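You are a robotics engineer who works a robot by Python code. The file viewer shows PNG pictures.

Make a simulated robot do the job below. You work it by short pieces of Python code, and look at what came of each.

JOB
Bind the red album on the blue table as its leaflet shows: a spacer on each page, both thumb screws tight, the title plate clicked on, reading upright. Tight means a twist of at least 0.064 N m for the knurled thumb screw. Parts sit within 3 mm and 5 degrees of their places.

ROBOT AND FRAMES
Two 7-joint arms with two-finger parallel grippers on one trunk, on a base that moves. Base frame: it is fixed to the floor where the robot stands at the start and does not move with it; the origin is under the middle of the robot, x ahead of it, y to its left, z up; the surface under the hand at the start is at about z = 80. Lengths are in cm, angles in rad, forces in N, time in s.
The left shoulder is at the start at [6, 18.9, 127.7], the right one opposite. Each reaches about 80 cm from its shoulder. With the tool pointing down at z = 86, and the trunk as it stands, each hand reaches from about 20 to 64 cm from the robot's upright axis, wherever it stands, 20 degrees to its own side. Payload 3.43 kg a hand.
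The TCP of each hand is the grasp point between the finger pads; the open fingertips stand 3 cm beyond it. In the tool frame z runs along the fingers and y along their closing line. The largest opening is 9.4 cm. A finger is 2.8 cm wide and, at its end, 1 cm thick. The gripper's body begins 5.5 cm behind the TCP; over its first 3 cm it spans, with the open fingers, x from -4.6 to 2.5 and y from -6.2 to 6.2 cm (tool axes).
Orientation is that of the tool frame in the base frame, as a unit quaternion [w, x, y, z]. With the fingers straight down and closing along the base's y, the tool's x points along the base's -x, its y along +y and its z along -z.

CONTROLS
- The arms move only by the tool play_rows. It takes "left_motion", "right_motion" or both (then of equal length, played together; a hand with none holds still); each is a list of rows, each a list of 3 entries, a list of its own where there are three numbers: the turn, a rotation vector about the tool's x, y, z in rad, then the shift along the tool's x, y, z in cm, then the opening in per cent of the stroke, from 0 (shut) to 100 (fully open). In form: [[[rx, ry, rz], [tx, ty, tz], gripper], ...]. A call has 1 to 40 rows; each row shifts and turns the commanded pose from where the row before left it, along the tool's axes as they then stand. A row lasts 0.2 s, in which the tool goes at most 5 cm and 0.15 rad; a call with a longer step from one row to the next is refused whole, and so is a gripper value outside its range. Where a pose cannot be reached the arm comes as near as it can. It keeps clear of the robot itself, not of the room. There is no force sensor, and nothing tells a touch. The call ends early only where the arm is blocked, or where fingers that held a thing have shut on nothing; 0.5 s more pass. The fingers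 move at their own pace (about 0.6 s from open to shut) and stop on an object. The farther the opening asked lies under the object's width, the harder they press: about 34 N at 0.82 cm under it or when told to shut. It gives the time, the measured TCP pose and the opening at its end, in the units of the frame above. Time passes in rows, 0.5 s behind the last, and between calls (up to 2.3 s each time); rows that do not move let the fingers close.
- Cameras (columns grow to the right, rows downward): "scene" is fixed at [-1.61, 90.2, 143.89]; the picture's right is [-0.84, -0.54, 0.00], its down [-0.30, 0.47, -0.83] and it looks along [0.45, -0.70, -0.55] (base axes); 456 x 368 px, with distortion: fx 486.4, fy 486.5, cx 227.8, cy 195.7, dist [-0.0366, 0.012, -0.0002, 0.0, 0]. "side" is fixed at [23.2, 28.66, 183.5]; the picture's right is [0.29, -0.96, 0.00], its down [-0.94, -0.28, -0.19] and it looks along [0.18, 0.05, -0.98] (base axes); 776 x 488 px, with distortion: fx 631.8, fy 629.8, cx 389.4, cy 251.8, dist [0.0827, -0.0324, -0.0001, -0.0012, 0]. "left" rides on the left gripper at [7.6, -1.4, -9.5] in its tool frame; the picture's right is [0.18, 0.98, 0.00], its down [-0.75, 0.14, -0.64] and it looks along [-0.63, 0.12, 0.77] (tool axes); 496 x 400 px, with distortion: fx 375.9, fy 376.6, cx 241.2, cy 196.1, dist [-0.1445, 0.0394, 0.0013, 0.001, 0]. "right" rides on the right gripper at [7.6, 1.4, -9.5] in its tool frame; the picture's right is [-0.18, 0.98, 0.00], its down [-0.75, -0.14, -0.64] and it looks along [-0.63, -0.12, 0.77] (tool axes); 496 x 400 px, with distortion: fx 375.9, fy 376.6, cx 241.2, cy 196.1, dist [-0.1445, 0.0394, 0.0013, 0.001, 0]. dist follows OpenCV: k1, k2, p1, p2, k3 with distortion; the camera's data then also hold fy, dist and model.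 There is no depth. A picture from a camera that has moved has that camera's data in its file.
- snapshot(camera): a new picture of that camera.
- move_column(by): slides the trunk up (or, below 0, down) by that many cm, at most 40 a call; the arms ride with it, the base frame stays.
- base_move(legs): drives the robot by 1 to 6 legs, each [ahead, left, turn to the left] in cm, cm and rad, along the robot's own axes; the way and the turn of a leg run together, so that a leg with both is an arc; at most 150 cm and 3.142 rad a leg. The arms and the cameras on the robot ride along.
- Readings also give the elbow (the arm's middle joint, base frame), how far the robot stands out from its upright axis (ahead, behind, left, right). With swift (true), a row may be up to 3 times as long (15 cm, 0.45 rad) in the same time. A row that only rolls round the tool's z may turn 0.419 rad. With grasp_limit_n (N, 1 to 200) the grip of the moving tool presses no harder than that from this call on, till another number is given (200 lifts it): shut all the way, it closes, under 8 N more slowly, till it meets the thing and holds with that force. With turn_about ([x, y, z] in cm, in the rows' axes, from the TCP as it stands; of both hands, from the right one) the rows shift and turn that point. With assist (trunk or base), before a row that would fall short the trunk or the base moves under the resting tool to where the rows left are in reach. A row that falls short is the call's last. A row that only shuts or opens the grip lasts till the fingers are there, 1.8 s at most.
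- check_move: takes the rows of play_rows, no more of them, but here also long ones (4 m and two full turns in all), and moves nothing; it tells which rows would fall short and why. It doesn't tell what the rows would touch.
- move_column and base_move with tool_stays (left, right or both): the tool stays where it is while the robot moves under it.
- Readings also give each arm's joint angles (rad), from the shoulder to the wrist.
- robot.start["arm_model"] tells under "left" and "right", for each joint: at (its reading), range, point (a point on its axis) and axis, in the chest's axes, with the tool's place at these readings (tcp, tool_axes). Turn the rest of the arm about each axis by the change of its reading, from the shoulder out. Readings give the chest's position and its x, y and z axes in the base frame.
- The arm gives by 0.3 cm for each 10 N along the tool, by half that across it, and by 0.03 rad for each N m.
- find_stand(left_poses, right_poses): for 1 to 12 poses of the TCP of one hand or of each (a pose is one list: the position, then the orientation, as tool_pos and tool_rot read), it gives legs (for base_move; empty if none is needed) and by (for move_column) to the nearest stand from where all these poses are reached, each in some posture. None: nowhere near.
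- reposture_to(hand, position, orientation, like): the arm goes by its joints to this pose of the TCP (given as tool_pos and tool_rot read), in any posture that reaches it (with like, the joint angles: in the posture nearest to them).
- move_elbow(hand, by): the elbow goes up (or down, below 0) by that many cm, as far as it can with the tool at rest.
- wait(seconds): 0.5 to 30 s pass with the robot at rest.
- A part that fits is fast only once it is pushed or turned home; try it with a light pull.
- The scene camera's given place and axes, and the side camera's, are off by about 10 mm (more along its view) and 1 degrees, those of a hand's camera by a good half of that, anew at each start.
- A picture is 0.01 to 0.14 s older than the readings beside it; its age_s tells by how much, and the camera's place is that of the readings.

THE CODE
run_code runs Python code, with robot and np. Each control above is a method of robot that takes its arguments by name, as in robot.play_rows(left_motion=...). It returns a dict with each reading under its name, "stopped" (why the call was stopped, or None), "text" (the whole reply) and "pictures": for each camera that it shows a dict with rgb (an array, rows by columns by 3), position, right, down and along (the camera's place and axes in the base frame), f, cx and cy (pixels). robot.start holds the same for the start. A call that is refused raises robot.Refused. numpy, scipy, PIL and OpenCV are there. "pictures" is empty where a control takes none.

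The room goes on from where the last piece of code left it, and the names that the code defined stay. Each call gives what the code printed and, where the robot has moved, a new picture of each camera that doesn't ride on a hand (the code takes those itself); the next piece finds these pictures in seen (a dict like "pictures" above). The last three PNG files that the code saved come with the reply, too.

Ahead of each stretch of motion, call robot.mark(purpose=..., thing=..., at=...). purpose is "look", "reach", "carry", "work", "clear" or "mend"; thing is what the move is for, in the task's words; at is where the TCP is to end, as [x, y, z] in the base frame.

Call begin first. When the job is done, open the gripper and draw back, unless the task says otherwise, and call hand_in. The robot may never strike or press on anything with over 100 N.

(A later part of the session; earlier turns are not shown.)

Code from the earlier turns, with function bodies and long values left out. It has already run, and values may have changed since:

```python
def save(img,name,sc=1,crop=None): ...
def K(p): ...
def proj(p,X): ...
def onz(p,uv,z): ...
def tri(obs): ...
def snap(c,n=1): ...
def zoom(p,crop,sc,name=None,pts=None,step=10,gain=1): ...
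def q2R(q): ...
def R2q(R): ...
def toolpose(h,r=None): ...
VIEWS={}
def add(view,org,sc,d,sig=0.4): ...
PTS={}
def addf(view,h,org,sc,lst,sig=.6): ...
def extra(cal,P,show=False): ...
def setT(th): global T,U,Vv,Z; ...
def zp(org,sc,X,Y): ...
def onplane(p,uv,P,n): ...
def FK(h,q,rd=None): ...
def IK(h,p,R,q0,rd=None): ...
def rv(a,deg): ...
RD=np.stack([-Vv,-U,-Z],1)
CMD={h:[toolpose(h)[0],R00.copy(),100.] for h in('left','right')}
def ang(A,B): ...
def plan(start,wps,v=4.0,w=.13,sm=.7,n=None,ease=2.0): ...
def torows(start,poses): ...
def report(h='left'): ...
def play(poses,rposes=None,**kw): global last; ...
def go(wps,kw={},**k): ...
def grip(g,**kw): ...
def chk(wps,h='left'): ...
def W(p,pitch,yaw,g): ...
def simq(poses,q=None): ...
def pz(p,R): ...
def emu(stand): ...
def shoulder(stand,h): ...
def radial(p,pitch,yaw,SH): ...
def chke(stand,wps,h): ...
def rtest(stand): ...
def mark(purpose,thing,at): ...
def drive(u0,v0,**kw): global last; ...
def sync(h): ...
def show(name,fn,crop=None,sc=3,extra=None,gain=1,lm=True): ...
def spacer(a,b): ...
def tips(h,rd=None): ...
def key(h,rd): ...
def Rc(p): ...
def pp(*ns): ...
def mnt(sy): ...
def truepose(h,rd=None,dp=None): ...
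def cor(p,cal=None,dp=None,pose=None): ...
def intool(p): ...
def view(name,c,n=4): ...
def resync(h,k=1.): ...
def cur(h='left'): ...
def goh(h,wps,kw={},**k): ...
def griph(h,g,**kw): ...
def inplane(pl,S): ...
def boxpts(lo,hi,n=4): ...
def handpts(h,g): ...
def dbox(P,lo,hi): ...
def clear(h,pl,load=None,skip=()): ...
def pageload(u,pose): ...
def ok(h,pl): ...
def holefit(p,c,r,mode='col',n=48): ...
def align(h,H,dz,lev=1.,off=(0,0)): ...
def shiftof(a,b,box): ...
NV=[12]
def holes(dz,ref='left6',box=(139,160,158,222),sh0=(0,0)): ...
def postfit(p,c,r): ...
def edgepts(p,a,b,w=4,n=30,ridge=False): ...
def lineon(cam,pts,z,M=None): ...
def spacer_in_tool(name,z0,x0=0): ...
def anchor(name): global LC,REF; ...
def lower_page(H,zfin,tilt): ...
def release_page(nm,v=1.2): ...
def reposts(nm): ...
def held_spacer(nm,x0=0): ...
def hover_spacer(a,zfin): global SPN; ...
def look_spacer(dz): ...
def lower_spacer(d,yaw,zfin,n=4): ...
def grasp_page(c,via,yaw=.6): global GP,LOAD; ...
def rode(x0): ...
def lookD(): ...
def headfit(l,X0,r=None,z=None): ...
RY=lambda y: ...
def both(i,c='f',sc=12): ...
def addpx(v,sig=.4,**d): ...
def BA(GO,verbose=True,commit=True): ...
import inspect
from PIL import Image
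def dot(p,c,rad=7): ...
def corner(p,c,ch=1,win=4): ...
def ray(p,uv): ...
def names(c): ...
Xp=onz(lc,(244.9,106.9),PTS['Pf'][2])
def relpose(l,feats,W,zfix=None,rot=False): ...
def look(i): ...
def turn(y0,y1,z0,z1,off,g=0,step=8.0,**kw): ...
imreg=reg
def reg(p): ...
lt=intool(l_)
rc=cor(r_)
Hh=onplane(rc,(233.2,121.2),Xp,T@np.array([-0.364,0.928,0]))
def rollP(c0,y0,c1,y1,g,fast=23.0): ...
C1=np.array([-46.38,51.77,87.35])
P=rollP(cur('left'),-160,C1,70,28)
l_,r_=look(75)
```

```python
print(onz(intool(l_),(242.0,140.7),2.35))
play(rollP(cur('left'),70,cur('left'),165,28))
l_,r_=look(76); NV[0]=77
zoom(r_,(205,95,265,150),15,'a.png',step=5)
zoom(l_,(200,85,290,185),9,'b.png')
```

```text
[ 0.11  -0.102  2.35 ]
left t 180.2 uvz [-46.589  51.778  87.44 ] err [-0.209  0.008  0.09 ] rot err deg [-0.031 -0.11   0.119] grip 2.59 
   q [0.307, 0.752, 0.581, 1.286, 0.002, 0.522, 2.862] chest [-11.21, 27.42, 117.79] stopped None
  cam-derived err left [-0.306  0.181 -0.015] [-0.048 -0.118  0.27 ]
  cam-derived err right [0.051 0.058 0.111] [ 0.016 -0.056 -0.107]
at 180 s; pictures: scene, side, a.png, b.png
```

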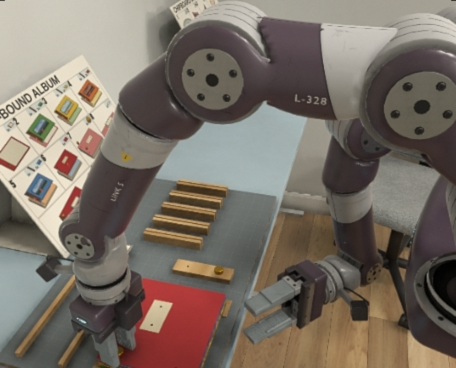

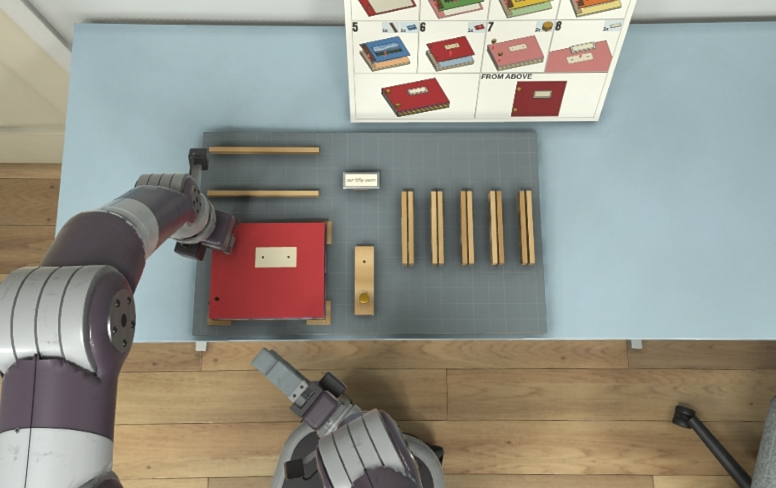

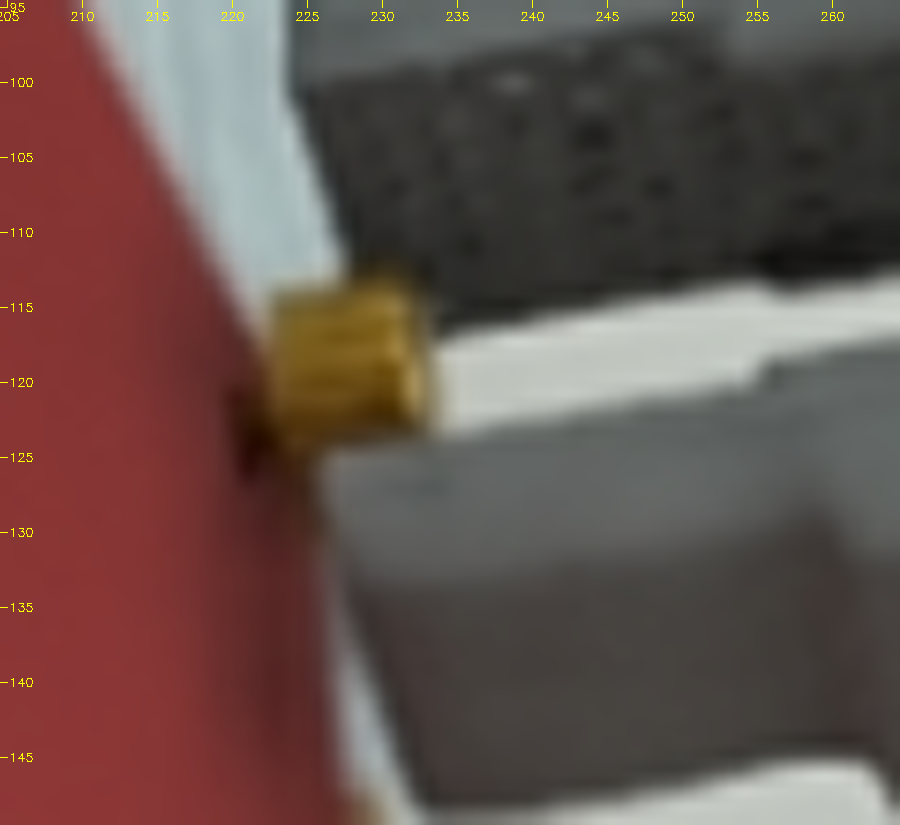

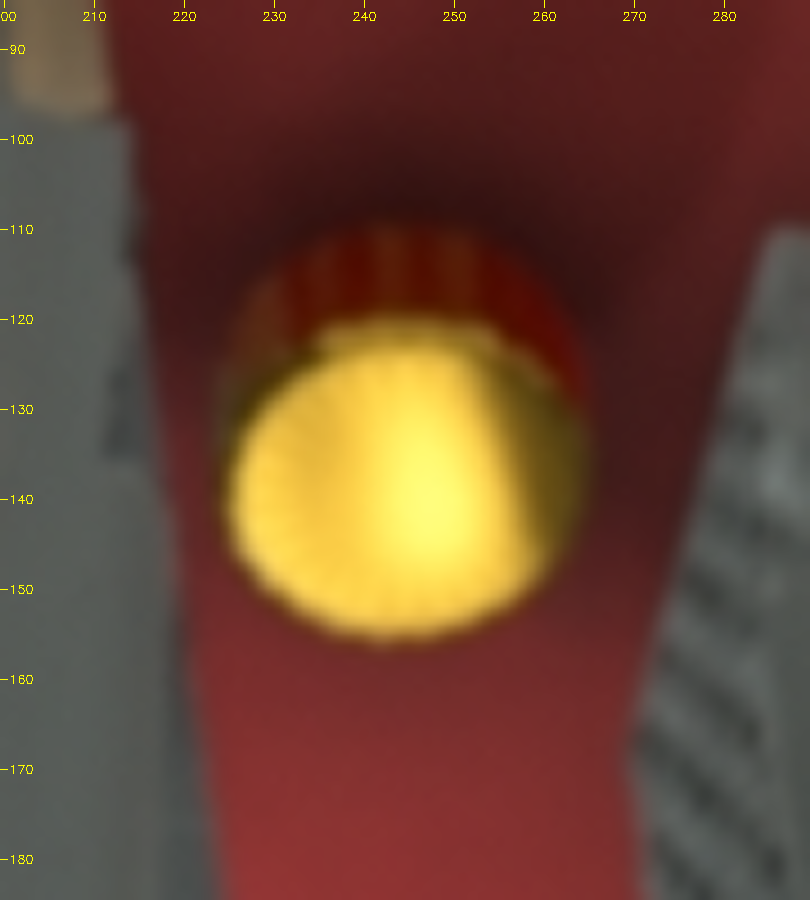

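```python
C1=np.array([-46.38,51.86,87.33])
mark('work','far thumb screw',C1)
play([[T@C1,RY(165),20],[T@C1,RY(165),0]])
C2=C1-[0,0,0.1]
play(rollP(C1,165,C2,-160,0,fast=16))
l_,r_=look(77); NV[0]=78
zoom(r_,(205,95,265,150),15,'a.png',step=5)
zoom(l_,(200,85,290,185),9,'b.png')
```

```text
left t 181.5 uvz [-46.713  51.992  87.54 ] err [-0.333  0.132  0.21 ] rot err deg [ 0.079 -0.141  0.119] grip 1.49 
   q [0.309, 0.756, 0.578, 1.281, 0.005, 0.525, 2.857] chest [-11.23, 27.39, 117.8] stopped None
left t 186.4 uvz [-46.567  51.959  87.47 ] err [-0.187  0.099  0.24 ] rot err deg [-0.118  0.111 -0.346] grip 1.49 
   q [0.305, 0.763, 0.569, 1.283, -0.005, 0.525, -2.812] chest [-11.23, 27.4, 117.8] stopped None
  cam-derived err left [-0.296  0.193  0.27 ] [ 0.034  0.239 -0.293]
  cam-derived err right [0.055 0.037 0.114] [ 0.025 -0.05  -0.113]
at 186 s; pictures: scene, side, a.png, b.png
```

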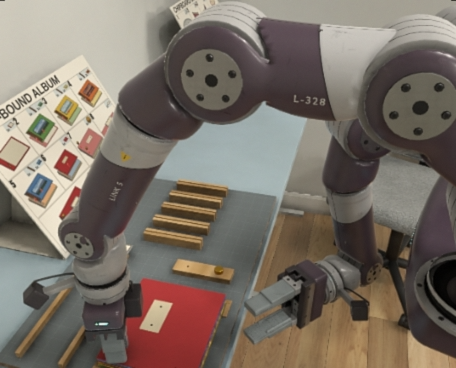

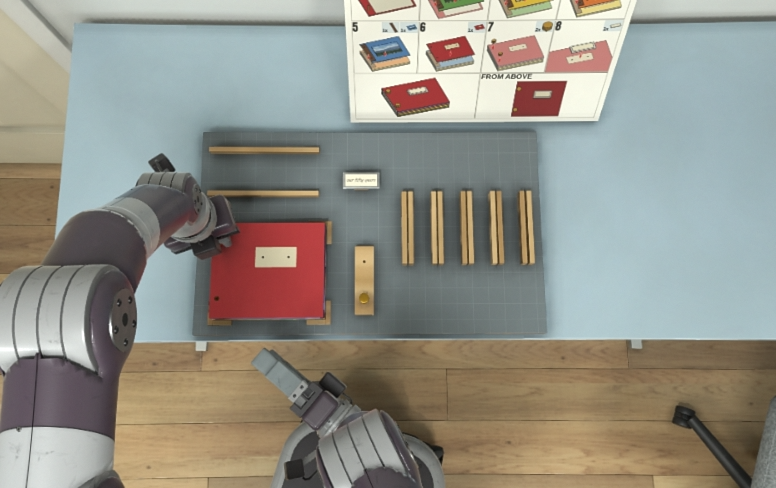

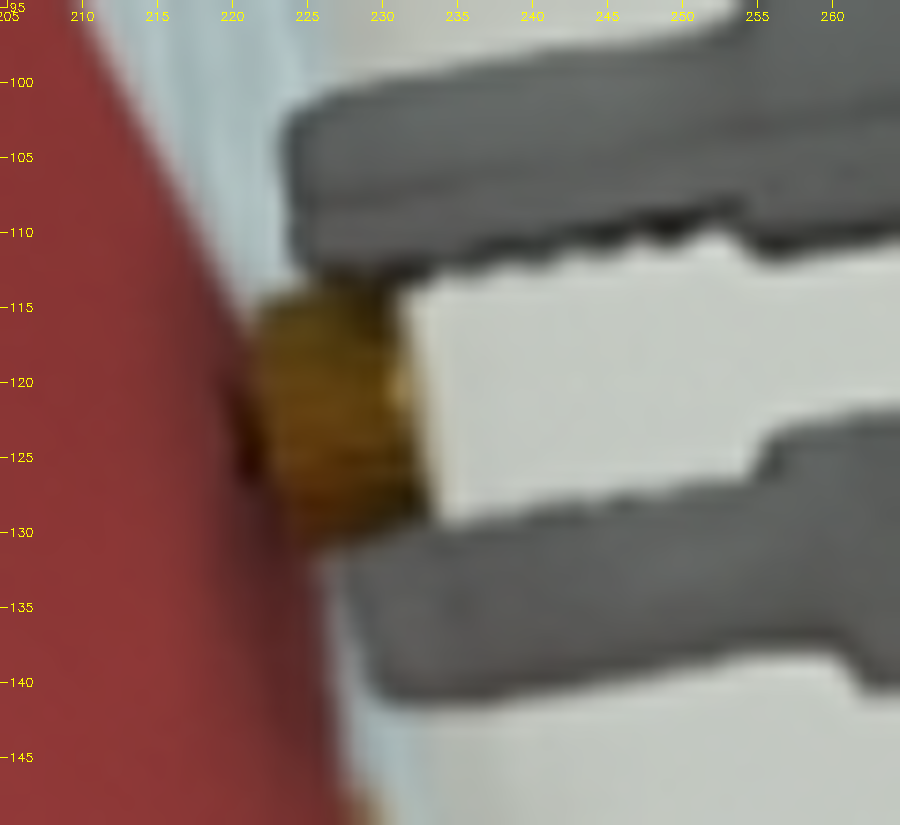

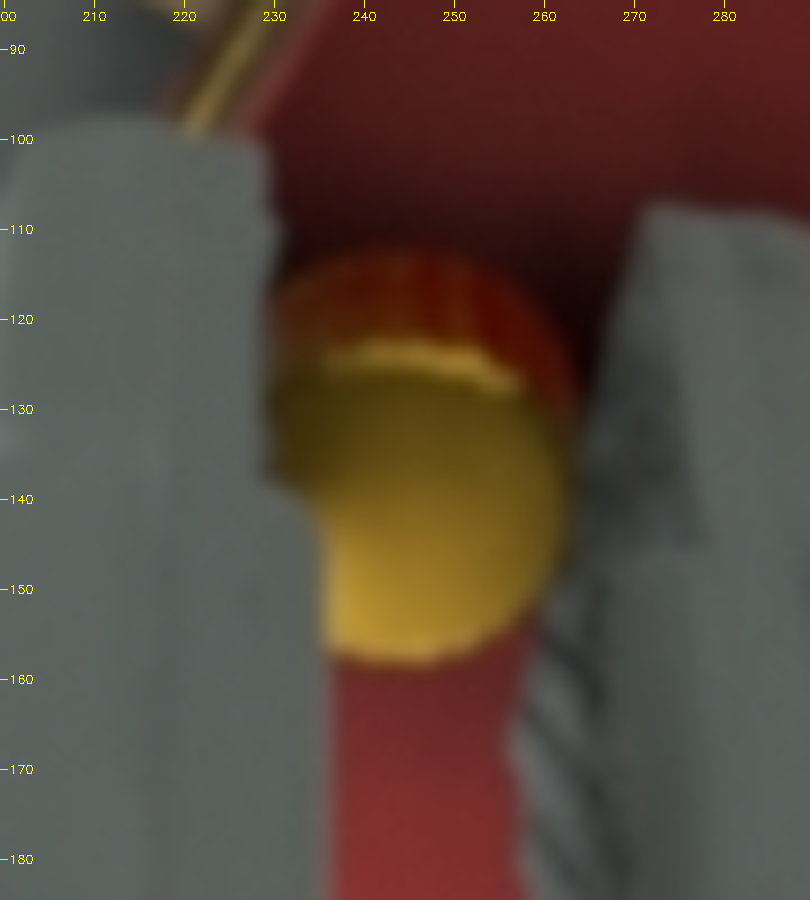

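```python
def headtop(p,ref,rows=(116,128),xs=(226,240),box=(150,35,205,120)):
    sx,sy,_=imreg(ref,p,box)
    b=(p['rgb'][:,:,2].astype(float)/255)**1.0
    out=[]
    for y in range(*rows):
        s=b[y,xs[0]:xs[1]]; lo=s[:2].min(); hi=s[-3:].mean()
        w=np.clip((s-lo)/(hi-lo),0,1.1)
        out.append(xs[1]-0.5-w.sum()-0.175*(y-sy-(rows[0]+rows[1]-1)/2)-sx)
    return np.mean(out),np.std(out),sx,sy
for i in (73,74,77): print(i,headtop(VIEWS['right%d'%i],VIEWS['right69']))
```

```text
73 (np.float64(233.23973374667457), np.float64(0.08832530102700384), np.float32(-0.31755066), np.float32(-0.19373322))
74 (np.float64(233.26622284112622), np.float64(0.10657763036264277), np.float32(-0.3102417), np.float32(-0.016349792))
77 (np.float64(232.51618781339153), np.float64(0.0961061602243173), np.float32(-0.17570496), np.float32(-0.15028763))
at 186 s; pictures: none, as the robot has not moved
```

```python
def stroke(dz=0.06,y1=-160,y0=165,yfrom=-160,dxy=(0,0),fast=18,op=27,**kw):
    c=cur('left'); c1=c+[dxy[0],dxy[1],0]
    P=[[T@c,RY(yfrom),op]]+rollP(c,yfrom,c1,y0,op)+[[T@c1,RY(y0),0]]+rollP(c1,y0,c1-[0,0,dz],y1,0,fast=fast)
    play(P,**kw)
mark('work','far thumb screw',cur('left')-[0,0,0.15])
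for k_ in range(3):
    stroke(0.05)
    l_,r_=look(NV[0]); NV[0]+=1
    h_=headtop(r_,VIEWS['right69'],xs=(225,239)); print('HEAD',NV[0]-1,h_)
    if k_==0: hp=232.52
    if hp-h_[0]<0.45: break
    hp=h_[0]
zoom(r_,(205,95,265,150),15,'a.png',step=5)
zoom(l_,(200,85,290,185),9,'b.png')
```

```text
left t 195.8 uvz [-46.529  51.979  87.24 ] err [-0.149  0.119  0.06 ] rot err deg [ 0.     0.    -0.237] grip 1.48 
   q [0.305, 0.766, 0.567, 1.286, -0.003, 0.52, -2.812] chest [-11.2, 27.42, 117.8] stopped None
  cam-derived err left [-0.418  0.083 -0.018] [ 0.103  0.239 -0.205]
  cam-derived err right [0.047 0.049 0.101] [ 0.016 -0.055 -0.104]
HEAD 78 (np.float64(231.73451687208592), np.float64(0.08902719288974967), np.float32(0.13952637), np.float32(0.08589172))
left t 204.8 uvz [-46.535  51.96   87.26 ] err [-0.155  0.1    0.13 ] rot err deg [-0.115 -0.003 -0.237] grip 1.5 
   q [0.307, 0.771, 0.559, 1.286, 0.003, 0.525, -2.819] chest [-11.23, 27.39, 117.8] stopped None
  cam-derived err left [-0.202  0.155  0.16 ] [-0.051 -0.057 -0.188]
  cam-derived err right [0.055 0.037 0.114] [ 0.025 -0.05  -0.111]
HEAD 79 (np.float64(231.1448883763418), np.float64(0.10217650255358217), np.float32(-0.13223267), np.float32(-0.060272217))
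left t 214.1 uvz [-46.494  51.958  87.22 ] err [-0.114  0.098  0.14 ] rot err deg [-0.118  0.111 -0.129] grip 1.5 
   q [0.305, 0.773, 0.559, 1.286, -0.003, 0.525, -2.808] chest [-11.24, 27.4, 117.8] stopped None
  cam-derived err left [-0.253  0.002  0.15 ] [-0.054  0.077 -0.124]
  cam-derived err right [0.055 0.037 0.114] [ 0.025 -0.05  -0.113]
HEAD 80 (np.float64(230.70251912936422), np.float64(0.15466439543009508), np.float32(-0.037353516), np.float32(0.008655548))
at 214 s; pictures: scene, side, a.png, b.png
```

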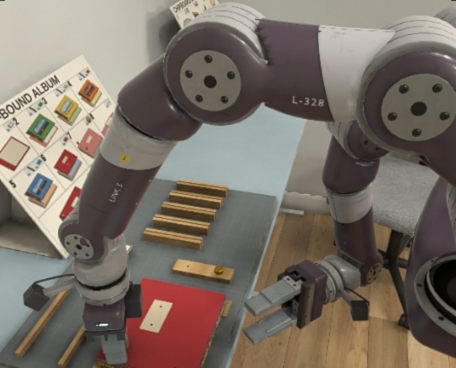

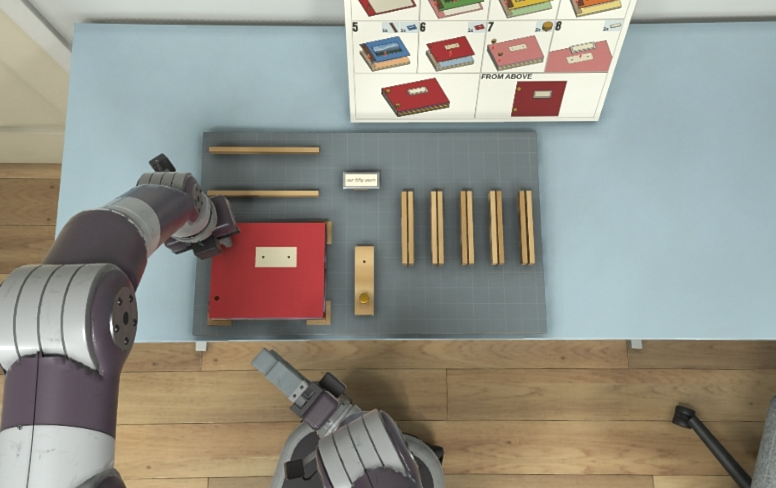

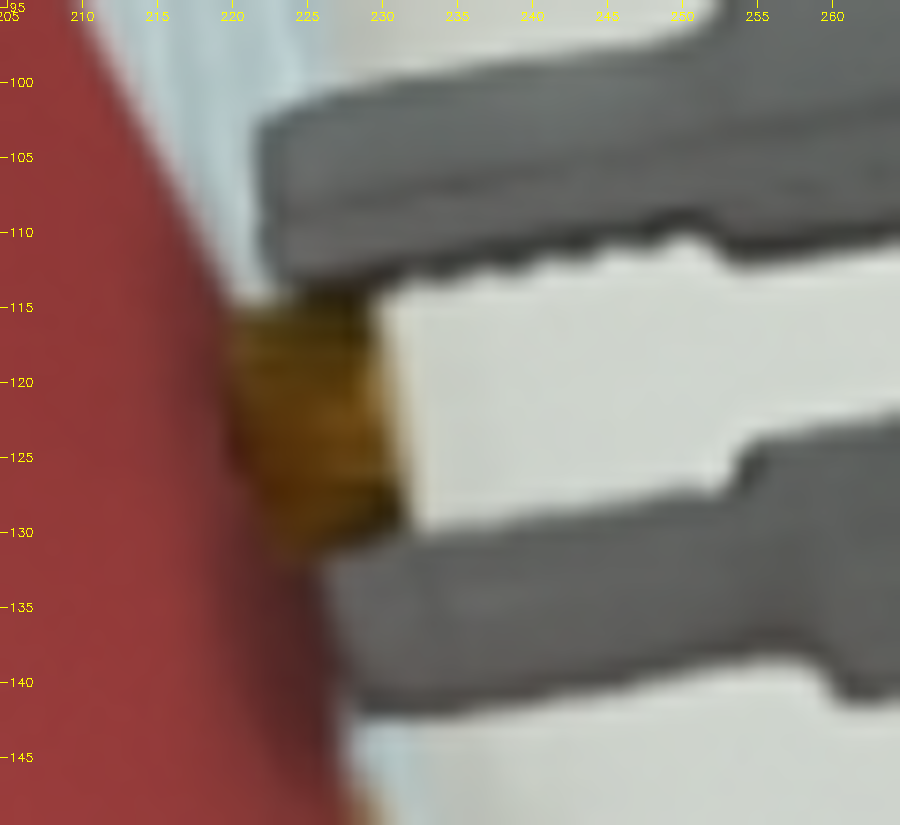

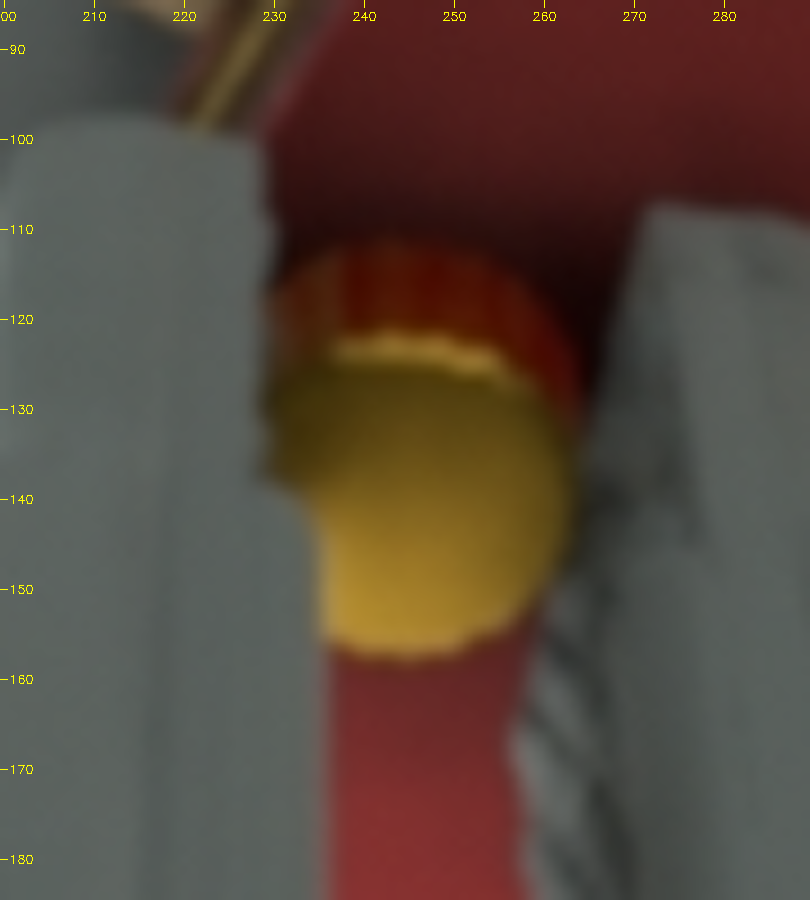

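```python
def xedge(p,rows,x0f,half=5,ch=2):
    b=(p['rgb'][:,:,ch].astype(float)/255); out=[]
    for y in rows:
        xc=int(round(x0f(y))); s=b[y,xc-half:xc+half+1]; lo=s[:2].mean(); hi=s[-2:].mean()
        out.append(xc+half+0.5-((s-lo)/(hi-lo)).sum()-x0f(y))
    return np.mean(out)
def ht(p,x0=230.5):
    return x0+xedge(p,range(117,128),lambda y:x0+0.175*(y-122),half=4), xedge(p,range(52,92),lambda y:186+(y-46)*0.49), xedge(p,range(175,215),lambda y:232+(y-175)*0.135,half=4)
for i,x0 in ((73,233),(74,233),(77,232.4),(78,231.8),(79,231.1),(80,230.6)):
    print(i,np.round(ht(VIEWS['right%d'%i],x0),2))
zoom(VIEWS['right80'],(170,30,290,230),5,'a.png',step=10)
```

```text
73 [233.09  -0.37   1.17]
74 [233.06  -0.46   1.17]
77 [232.4   -0.31   1.13]
78 [231.94  -0.26   1.24]
79 [231.04  -0.37   1.15]
80 [230.74  -0.36   1.15]
at 214 s; pictures: a.png
```

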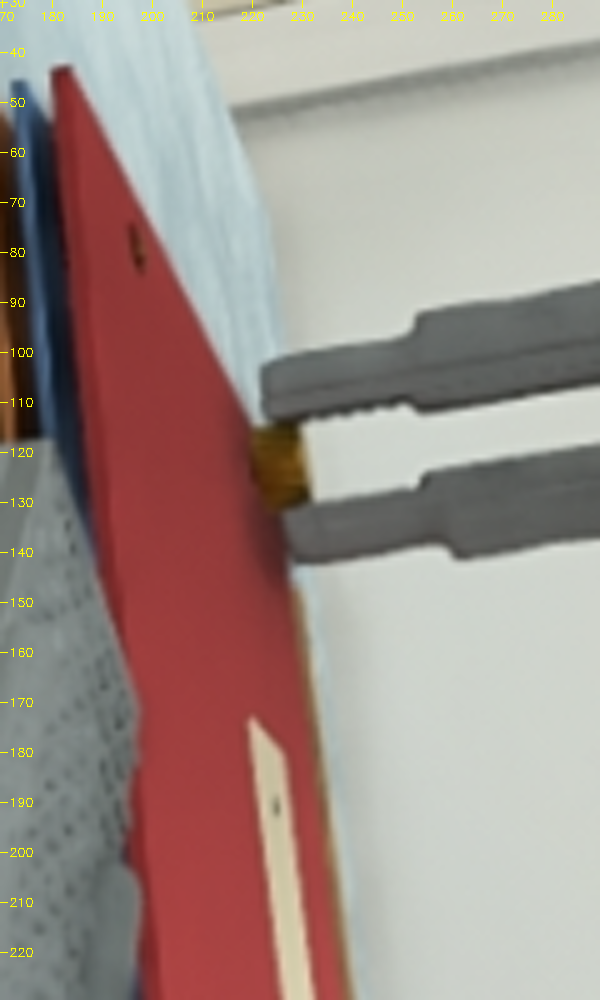

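```python
mark('work','far thumb screw',cur('left'))
stroke(0.02,y1=-153,y0=40,fast=12,grasp_limit_n=18)
la,ra=look(NV[0]); NV[0]+=1
play([[CMD['left'][0].copy(),RY(-160),0]])
l_,r_=look(NV[0]); NV[0]+=1
print(np.round(ht(ra,230.4),2),np.round(ht(r_,230.4),2))
def pair(ps,crop,sc,fn,gain=1.0,vert=True):
    ims=[np.array(Image.fromarray(np.clip(p['rgb'][crop[1]:crop[3],crop[0]:crop[2]].astype(float)*gain,0,255).astype(np.uint8)).resize(((crop[2]-crop[0])*sc,(crop[3]-crop[1])*sc),Image.BICUBIC)) for p in ps]
    Image.fromarray(np.concatenate(ims,0 if vert else 1)).save(fn)
pair([la,l_],(220,105,275,133),16,'a.png',2.0)
pair([ra,r_],(212,108,240,138),16,'b.png',1.8,False)
```

```text
left t 221.3 uvz [-46.575  51.826  87.09 ] err [-0.195 -0.034  0.03 ] rot err deg [-0.218 -0.135 -0.061] grip 1.45 
   q [0.307, 0.775, 0.557, 1.292, 0.003, 0.52, -2.695] chest [-11.21, 27.4, 117.8] stopped None
  cam-derived err left [-0.307  0.179  0.274] [-0.098 -0.039 -0.051]
  cam-derived err right [0.058 0.047 0.112] [ 0.019 -0.05  -0.112]
left t 222.5 uvz [-46.564  51.864  87.12 ] err [-0.184  0.004  0.06 ] rot err deg [0.    0.    0.234] grip 1.45 
   q [0.307, 0.77, 0.559, 1.295, 0.003, 0.513, -2.81] chest [-11.19, 27.44, 117.79] stopped None
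  cam-derived err left [-0.362  0.135  0.172] [ 0.192 -0.058  0.286]
  cam-derived err right [0.041 0.061 0.11 ] [ 0.01  -0.058 -0.107]
[230.72  -0.31   1.16] [231.06  -0.     1.21]
at 223 s; pictures: scene, side, a.png, b.png
```

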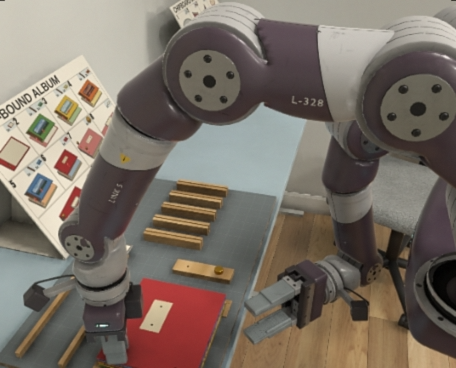

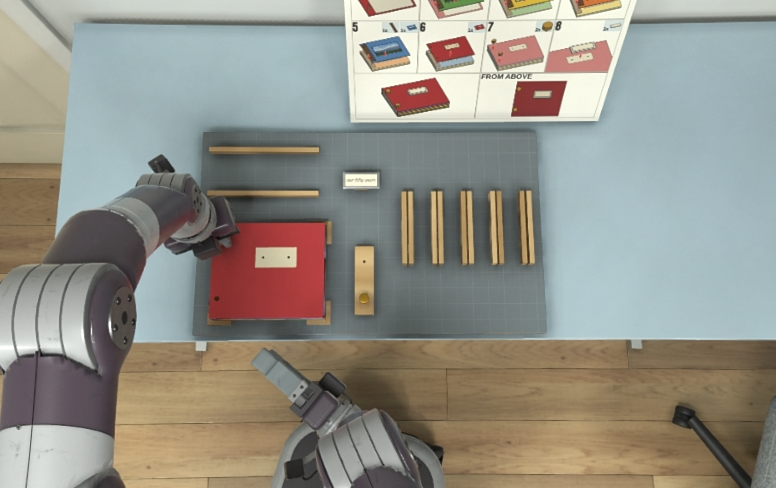

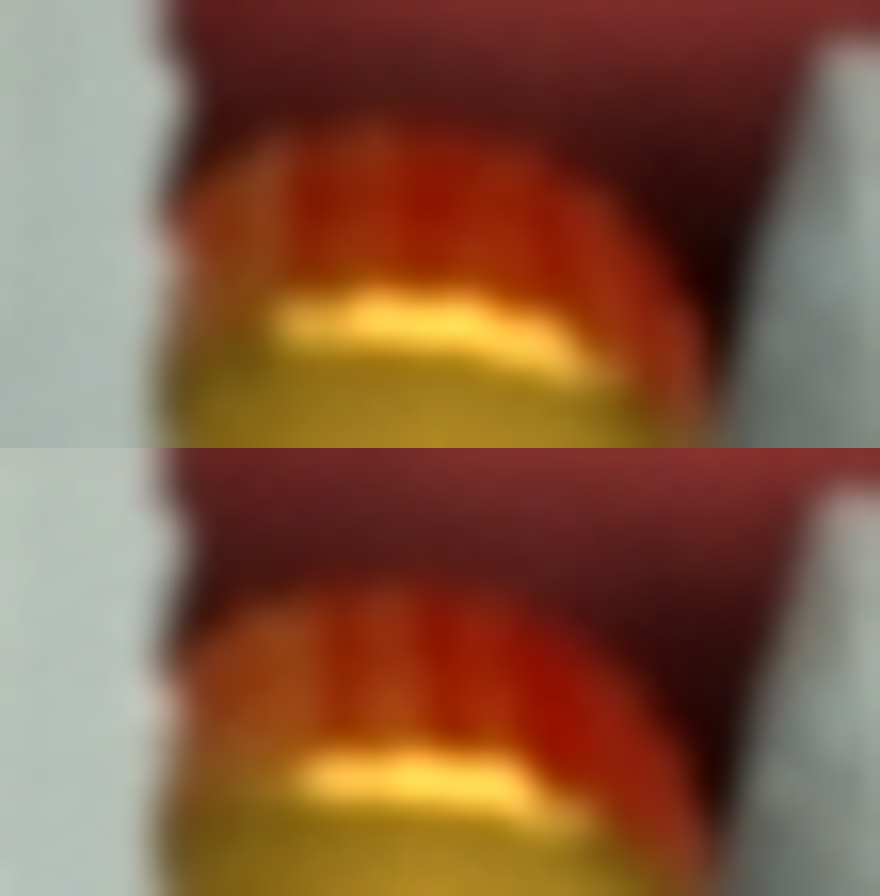

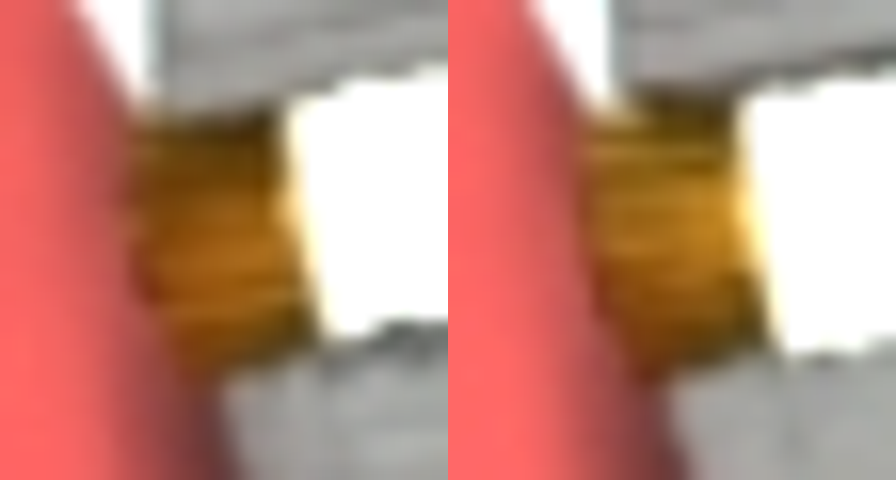

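```python
grip(28)
l_,r_=look(NV[0]); NV[0]+=1; print(NV[0]-1)
print(np.round(ht(r_,230.6),2))
zoom(VIEWS['right74'],(210,106,242,138),28,'a.png',step=2,gain=1.2)
zoom(r_,(210,106,242,138),28,'b.png',step=2,gain=1.2)
zoom(l_,(200,85,290,185),9,'c.png',gain=1.5)
```

```text
left t 223.7 uvz [-46.572  51.836  87.42 ] err [-0.192 -0.024  0.36 ] rot err deg [-0.108 -0.232 -0.237] grip 2.67 
   q [0.307, 0.768, 0.559, 1.297, 0.003, 0.517, -2.819] chest [-11.22, 27.42, 117.8] stopped None
  cam-derived err left [-0.331  0.011  0.214] [ 0.063 -0.024 -0.109]
  cam-derived err right [0.048 0.048 0.101] [ 0.013 -0.055 -0.111]
83
[230.76  -0.41   1.23]
at 224 s; pictures: scene, side, a.png, b.png, c.png
```

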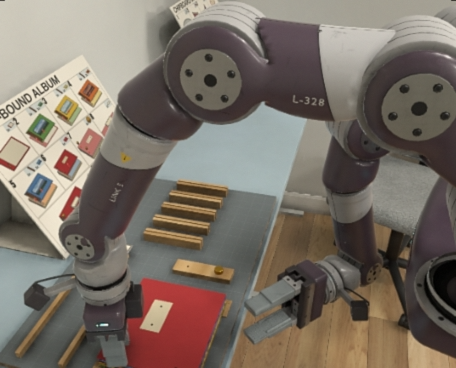

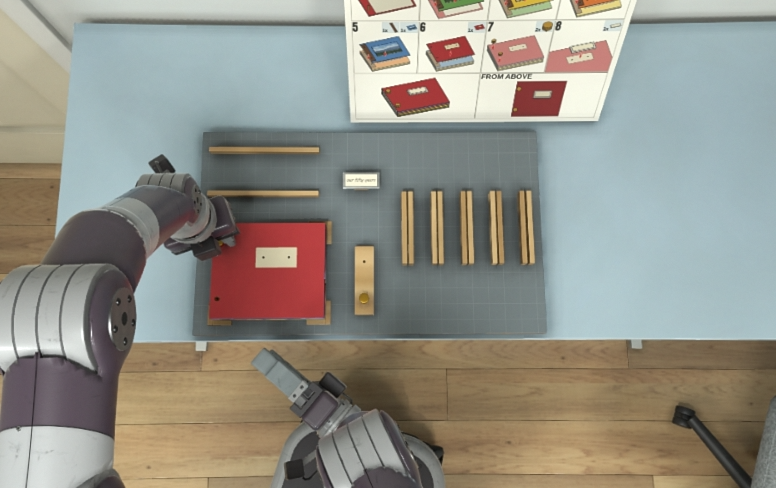

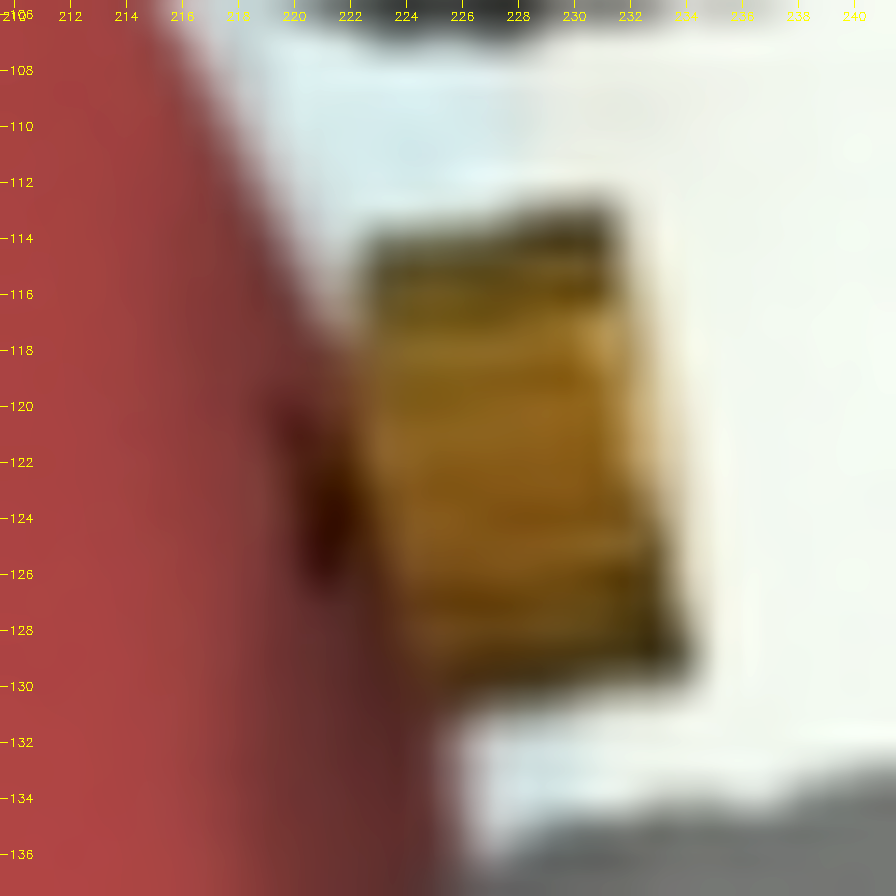

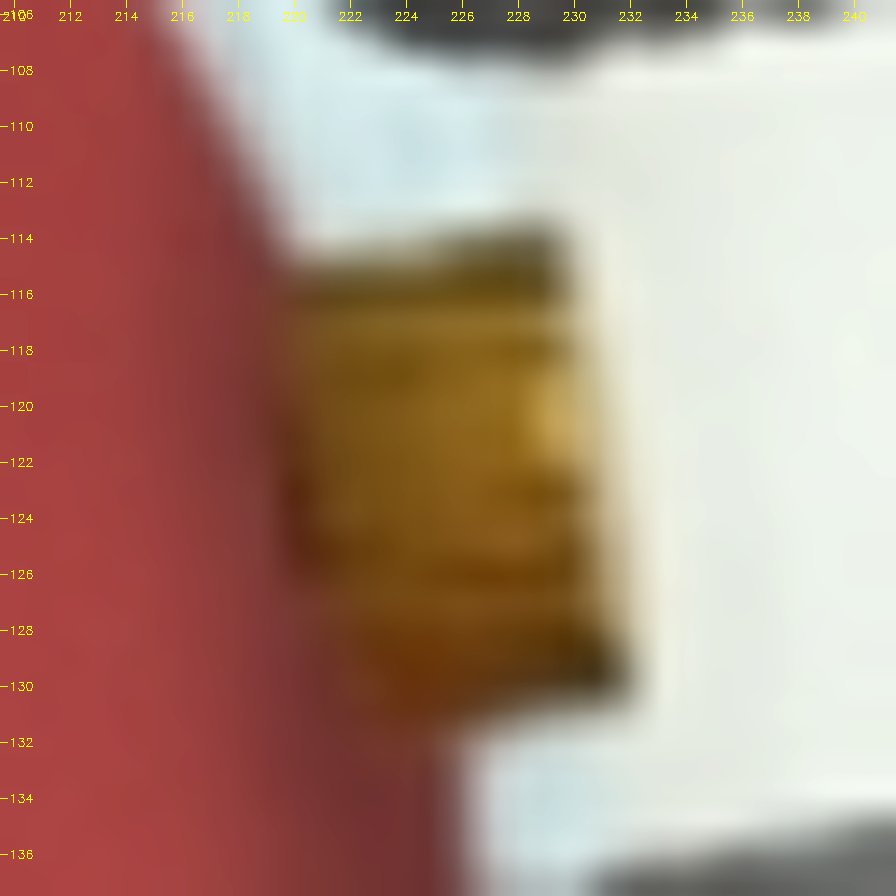

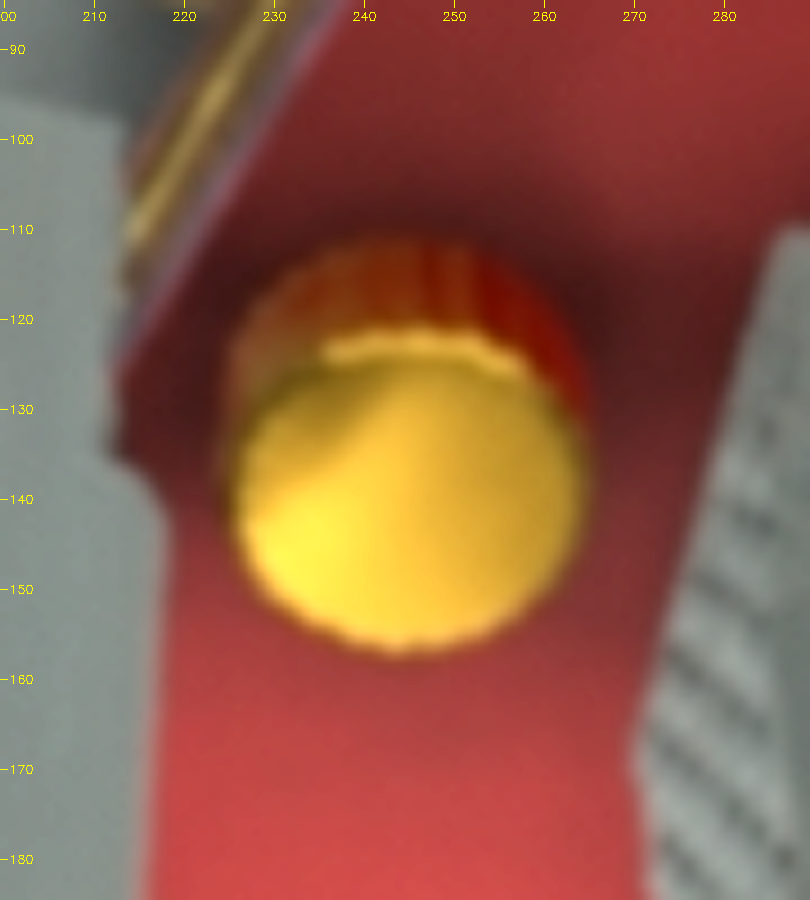

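```python
for k_ in ('left66','left67'):
    v_=VIEWS[k_]; print(k_,v_['cmd'][0]@T,np.array(v_['rd']['left_tool_pos'])@T,truepose('left',v_['rd'])[0]@T)
print(PTS['S1']@T,PTS['S2']@T)
c0=cur('left')
wps=[((c0[0],c0[1],89.0),RY(-155),30),((-43,50.5,91),RY(-135),32),((-26.5,44,90.5),RY(-15),34),((-23.7,43.0,87.6),RD,34)]
pl=plan(CMD['left'],wps,v=2.5,w=0.145); print(len(pl))
print(clear('left',pl)); ok('left',pl)
```

```text
left66 [-23.696  49.029  87.3  ] [-23.821  48.872  87.31 ] [-23.824  48.866  87.357]
left67 [-23.72   49.291  85.3  ] [-23.801  49.252  85.46 ] [-23.811  49.159  85.398]
[-23.846  49.012  82.943] [-23.835  43.022  82.935]
22
22 {'table': (3.81, 0), 'mat': (3.21, 0), 'screws': (1.5, 21), 'plate': (13.75, 12), 'other': (6.38, 20)}
{'table': (3.81, 0), 'mat': (3.21, 0), 'screws': (1.5, 21), 'plate': (13.75, 12), 'other': (6.38, 20)}
every row is in reach
at 224 s; pictures: scene, side
```

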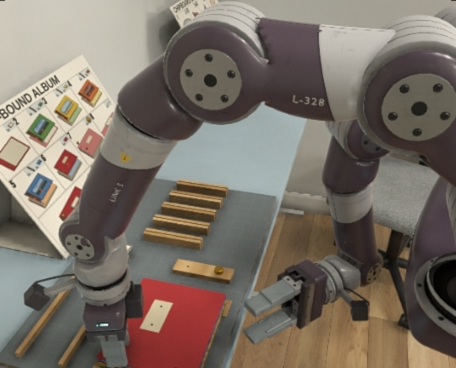

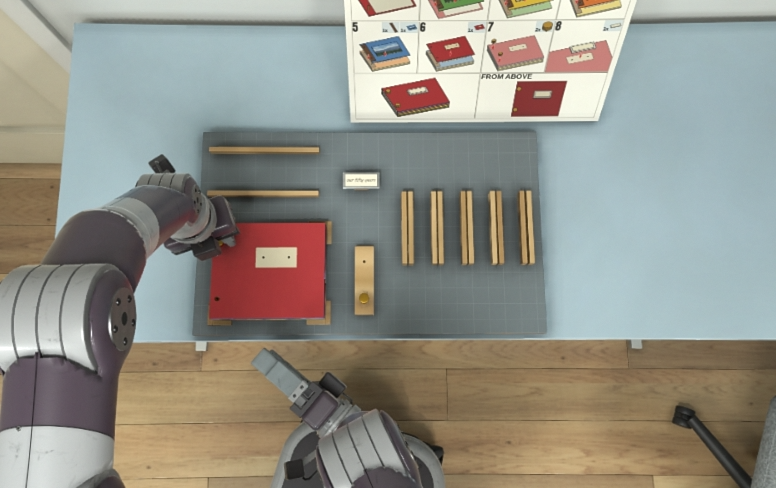

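```python
wps=[((c0[0],c0[1],89.5),RY(-150),30),((-43,50.5,91),RY(-130),32),((-26,43.8,90.5),RY(-15),32),((-23.72,43.05,87.3),RD,32)]
pl=plan(CMD['left'],wps,v=2.5,w=0.145)
for q_ in pl[:5]: print(q_[0]@T)
assert all(np.linalg.norm((q_[0]@T-c0)[:2])<0.3 for q_ in pl[:8] if q_[0][2]<88.0)
mark('reach','near thumb screw',(-23.72,43.05,85.6))
play(pl)
l_,r_=look(NV[0]); NV[0]+=1; print(NV[0]-1)
print(np.round(ht(r_,230.6),2))
zoom(r_,(185,65,245,140),12,'a.png',step=5,gain=1.2)
zoom(l_,(200,65,290,165),9,'b.png')
try: print(headfit(l_,PTS['S2']))
except Exception as ex: print(ex)
```

```text
[-46.348  51.847  87.522]
[-46.131  51.76   88.774]
[-45.283  51.418  89.876]
[-44.014  50.909  90.514]
[-42.728  50.395  90.877]
left t 229.0 uvz [-23.877  42.941  87.4  ] err [-0.157 -0.109  0.1  ] rot err deg [-0.113  0.017 -0.048] grip 3.0 
   q [-0.271, 0.691, 0.614, 1.389, -0.002, 0.45, 0.557] chest [-11.25, 27.28, 117.77] stopped None
  cam-derived err left [-0.322  0.015  0.057] [-0.265  0.067 -0.067]
  cam-derived err right [0.092 0.025 0.115] [ 0.027 -0.029 -0.107]
84
[230.42  -0.59   0.8 ]
head [35.003 35.19  82.935] r 1.1746050656204339 0.07087064069700107
[35.003 35.19  82.935]
at 229 s; pictures: scene, side, a.png, b.png
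```

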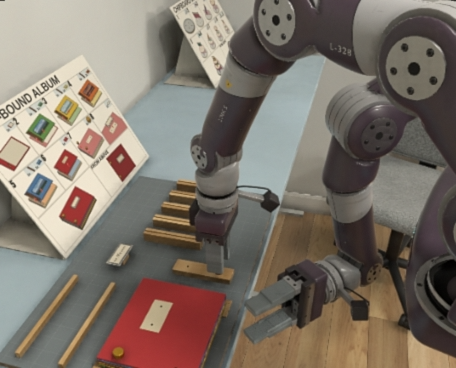

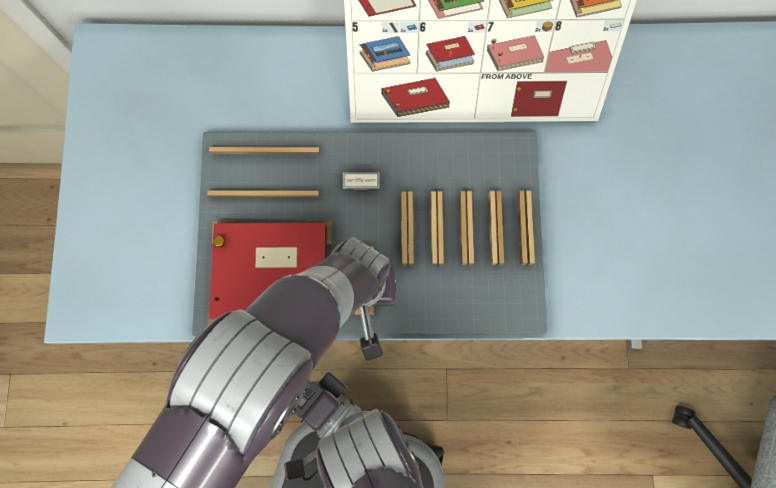

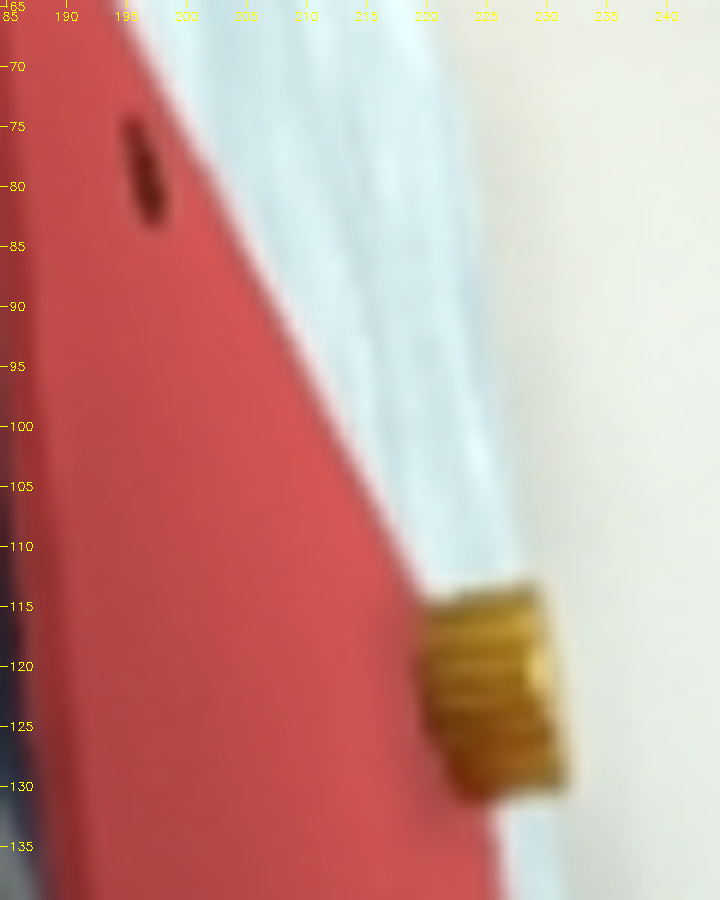

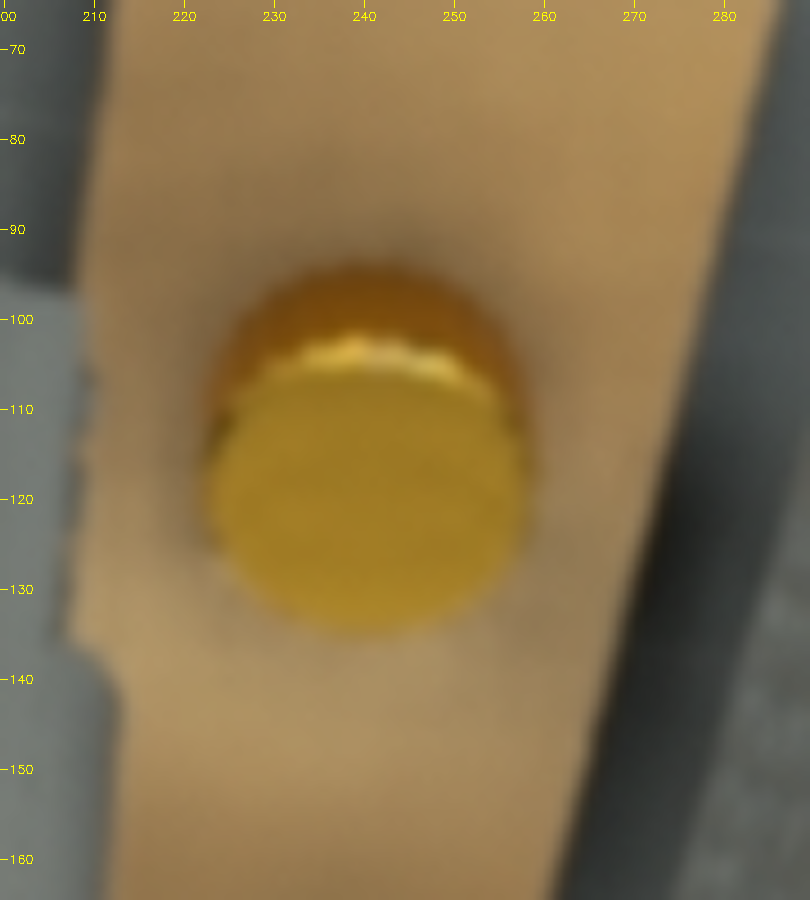

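```python
pt_,Rt_=truepose('left'); zt=pt_[2]-PTS['S2'][2]
o_=onz(intool(l_),(240.7,118.7),zt); print(zt,o_)
d_=(RD@np.array([o_[0],o_[1]-0.01,0]))@T; print(d_)
tg=cur('left')+d_*0.9; tg[2]=85.58
go([((tg[0],tg[1],86.5),RD,28),(tg,RD,26)],v=0.6)
l_,r_=look(NV[0]); NV[0]+=1; print(NV[0]-1)
zoom(l_,(200,85,290,185),9,'b.png')
```

```text
4.46496504925814 [-0.1   -0.09   4.465]
[0.1 0.1 0. ]
left t 230.2 uvz [-23.693  43.21   85.88 ] err [-0.063  0.069  0.3  ] rot err deg [ 0.017  0.113 -0.048] grip 2.36 
   q [-0.271, 0.742, 0.614, 1.354, -0.005, 0.433, 0.562] chest [-11.25, 27.28, 117.78] stopped None
  cam-derived err left [-0.197  0.037  0.212] [-0.174  0.196 -0.057]
  cam-derived err right [0.093 0.026 0.125] [ 0.029 -0.03  -0.113]
85
at 230 s; pictures: scene, side, b.png
```

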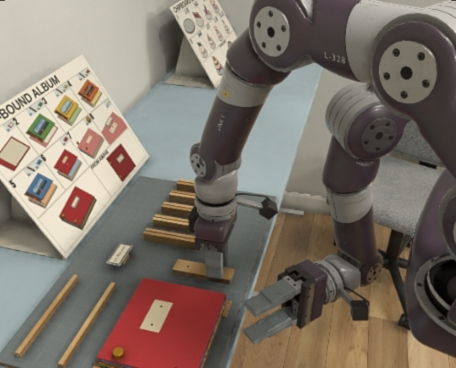

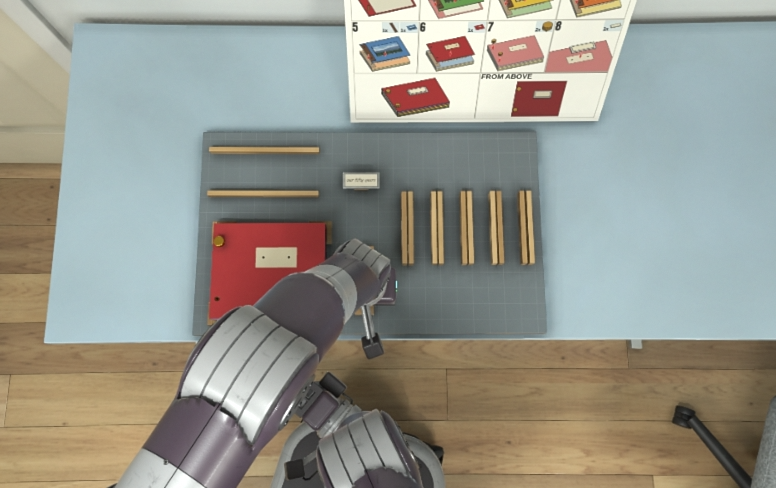

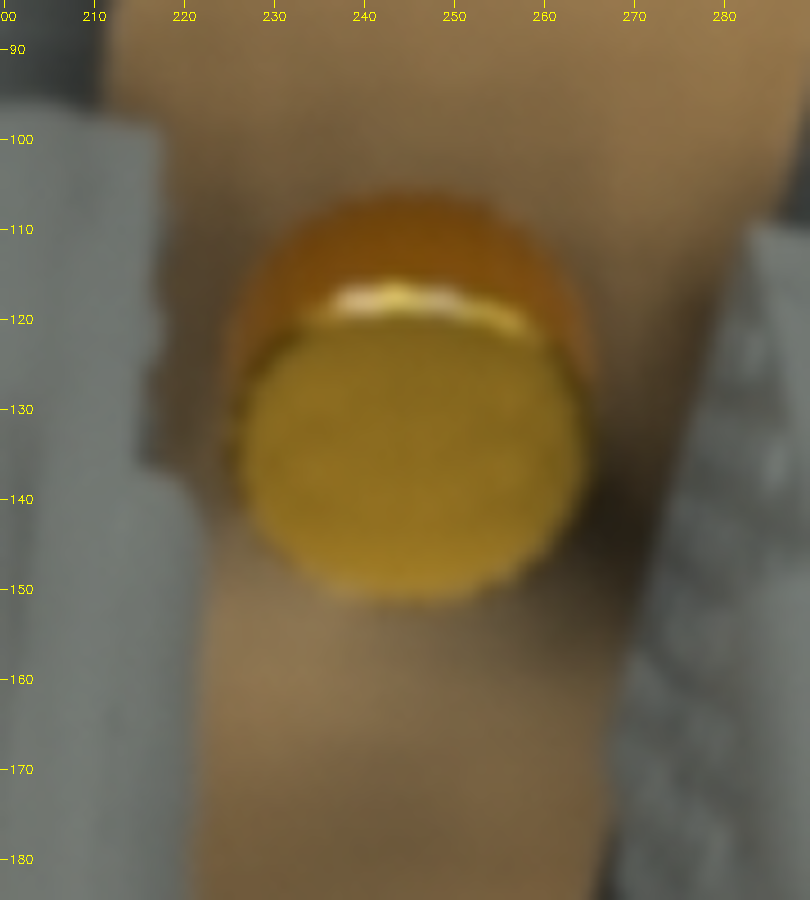

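```python
tg=cur('left')+[0,-0.2,-0.12]
play([[T@tg,RD,22],[T@tg,RD,0]],grasp_limit_n=10)
l_,r_=look(NV[0]); NV[0]+=1; print(NV[0]-1)
zoom(l_,(200,85,290,185),9,'b.png')
```

```text
left t 231.3 uvz [-23.908  43.013  85.62 ] err [-0.278  0.072  0.16 ] rot err deg [-0.097  0.13  -0.048] grip 1.52 
   q [-0.272, 0.738, 0.621, 1.361, -0.009, 0.422, 0.569] chest [-11.24, 27.28, 117.77] stopped None
  cam-derived err left [-0.277  0.117  0.128] [-0.112  0.136 -0.059]
  cam-derived err right [0.094 0.034 0.114] [ 0.023 -0.026 -0.107]
86
at 231 s; pictures: scene, side, b.png
```

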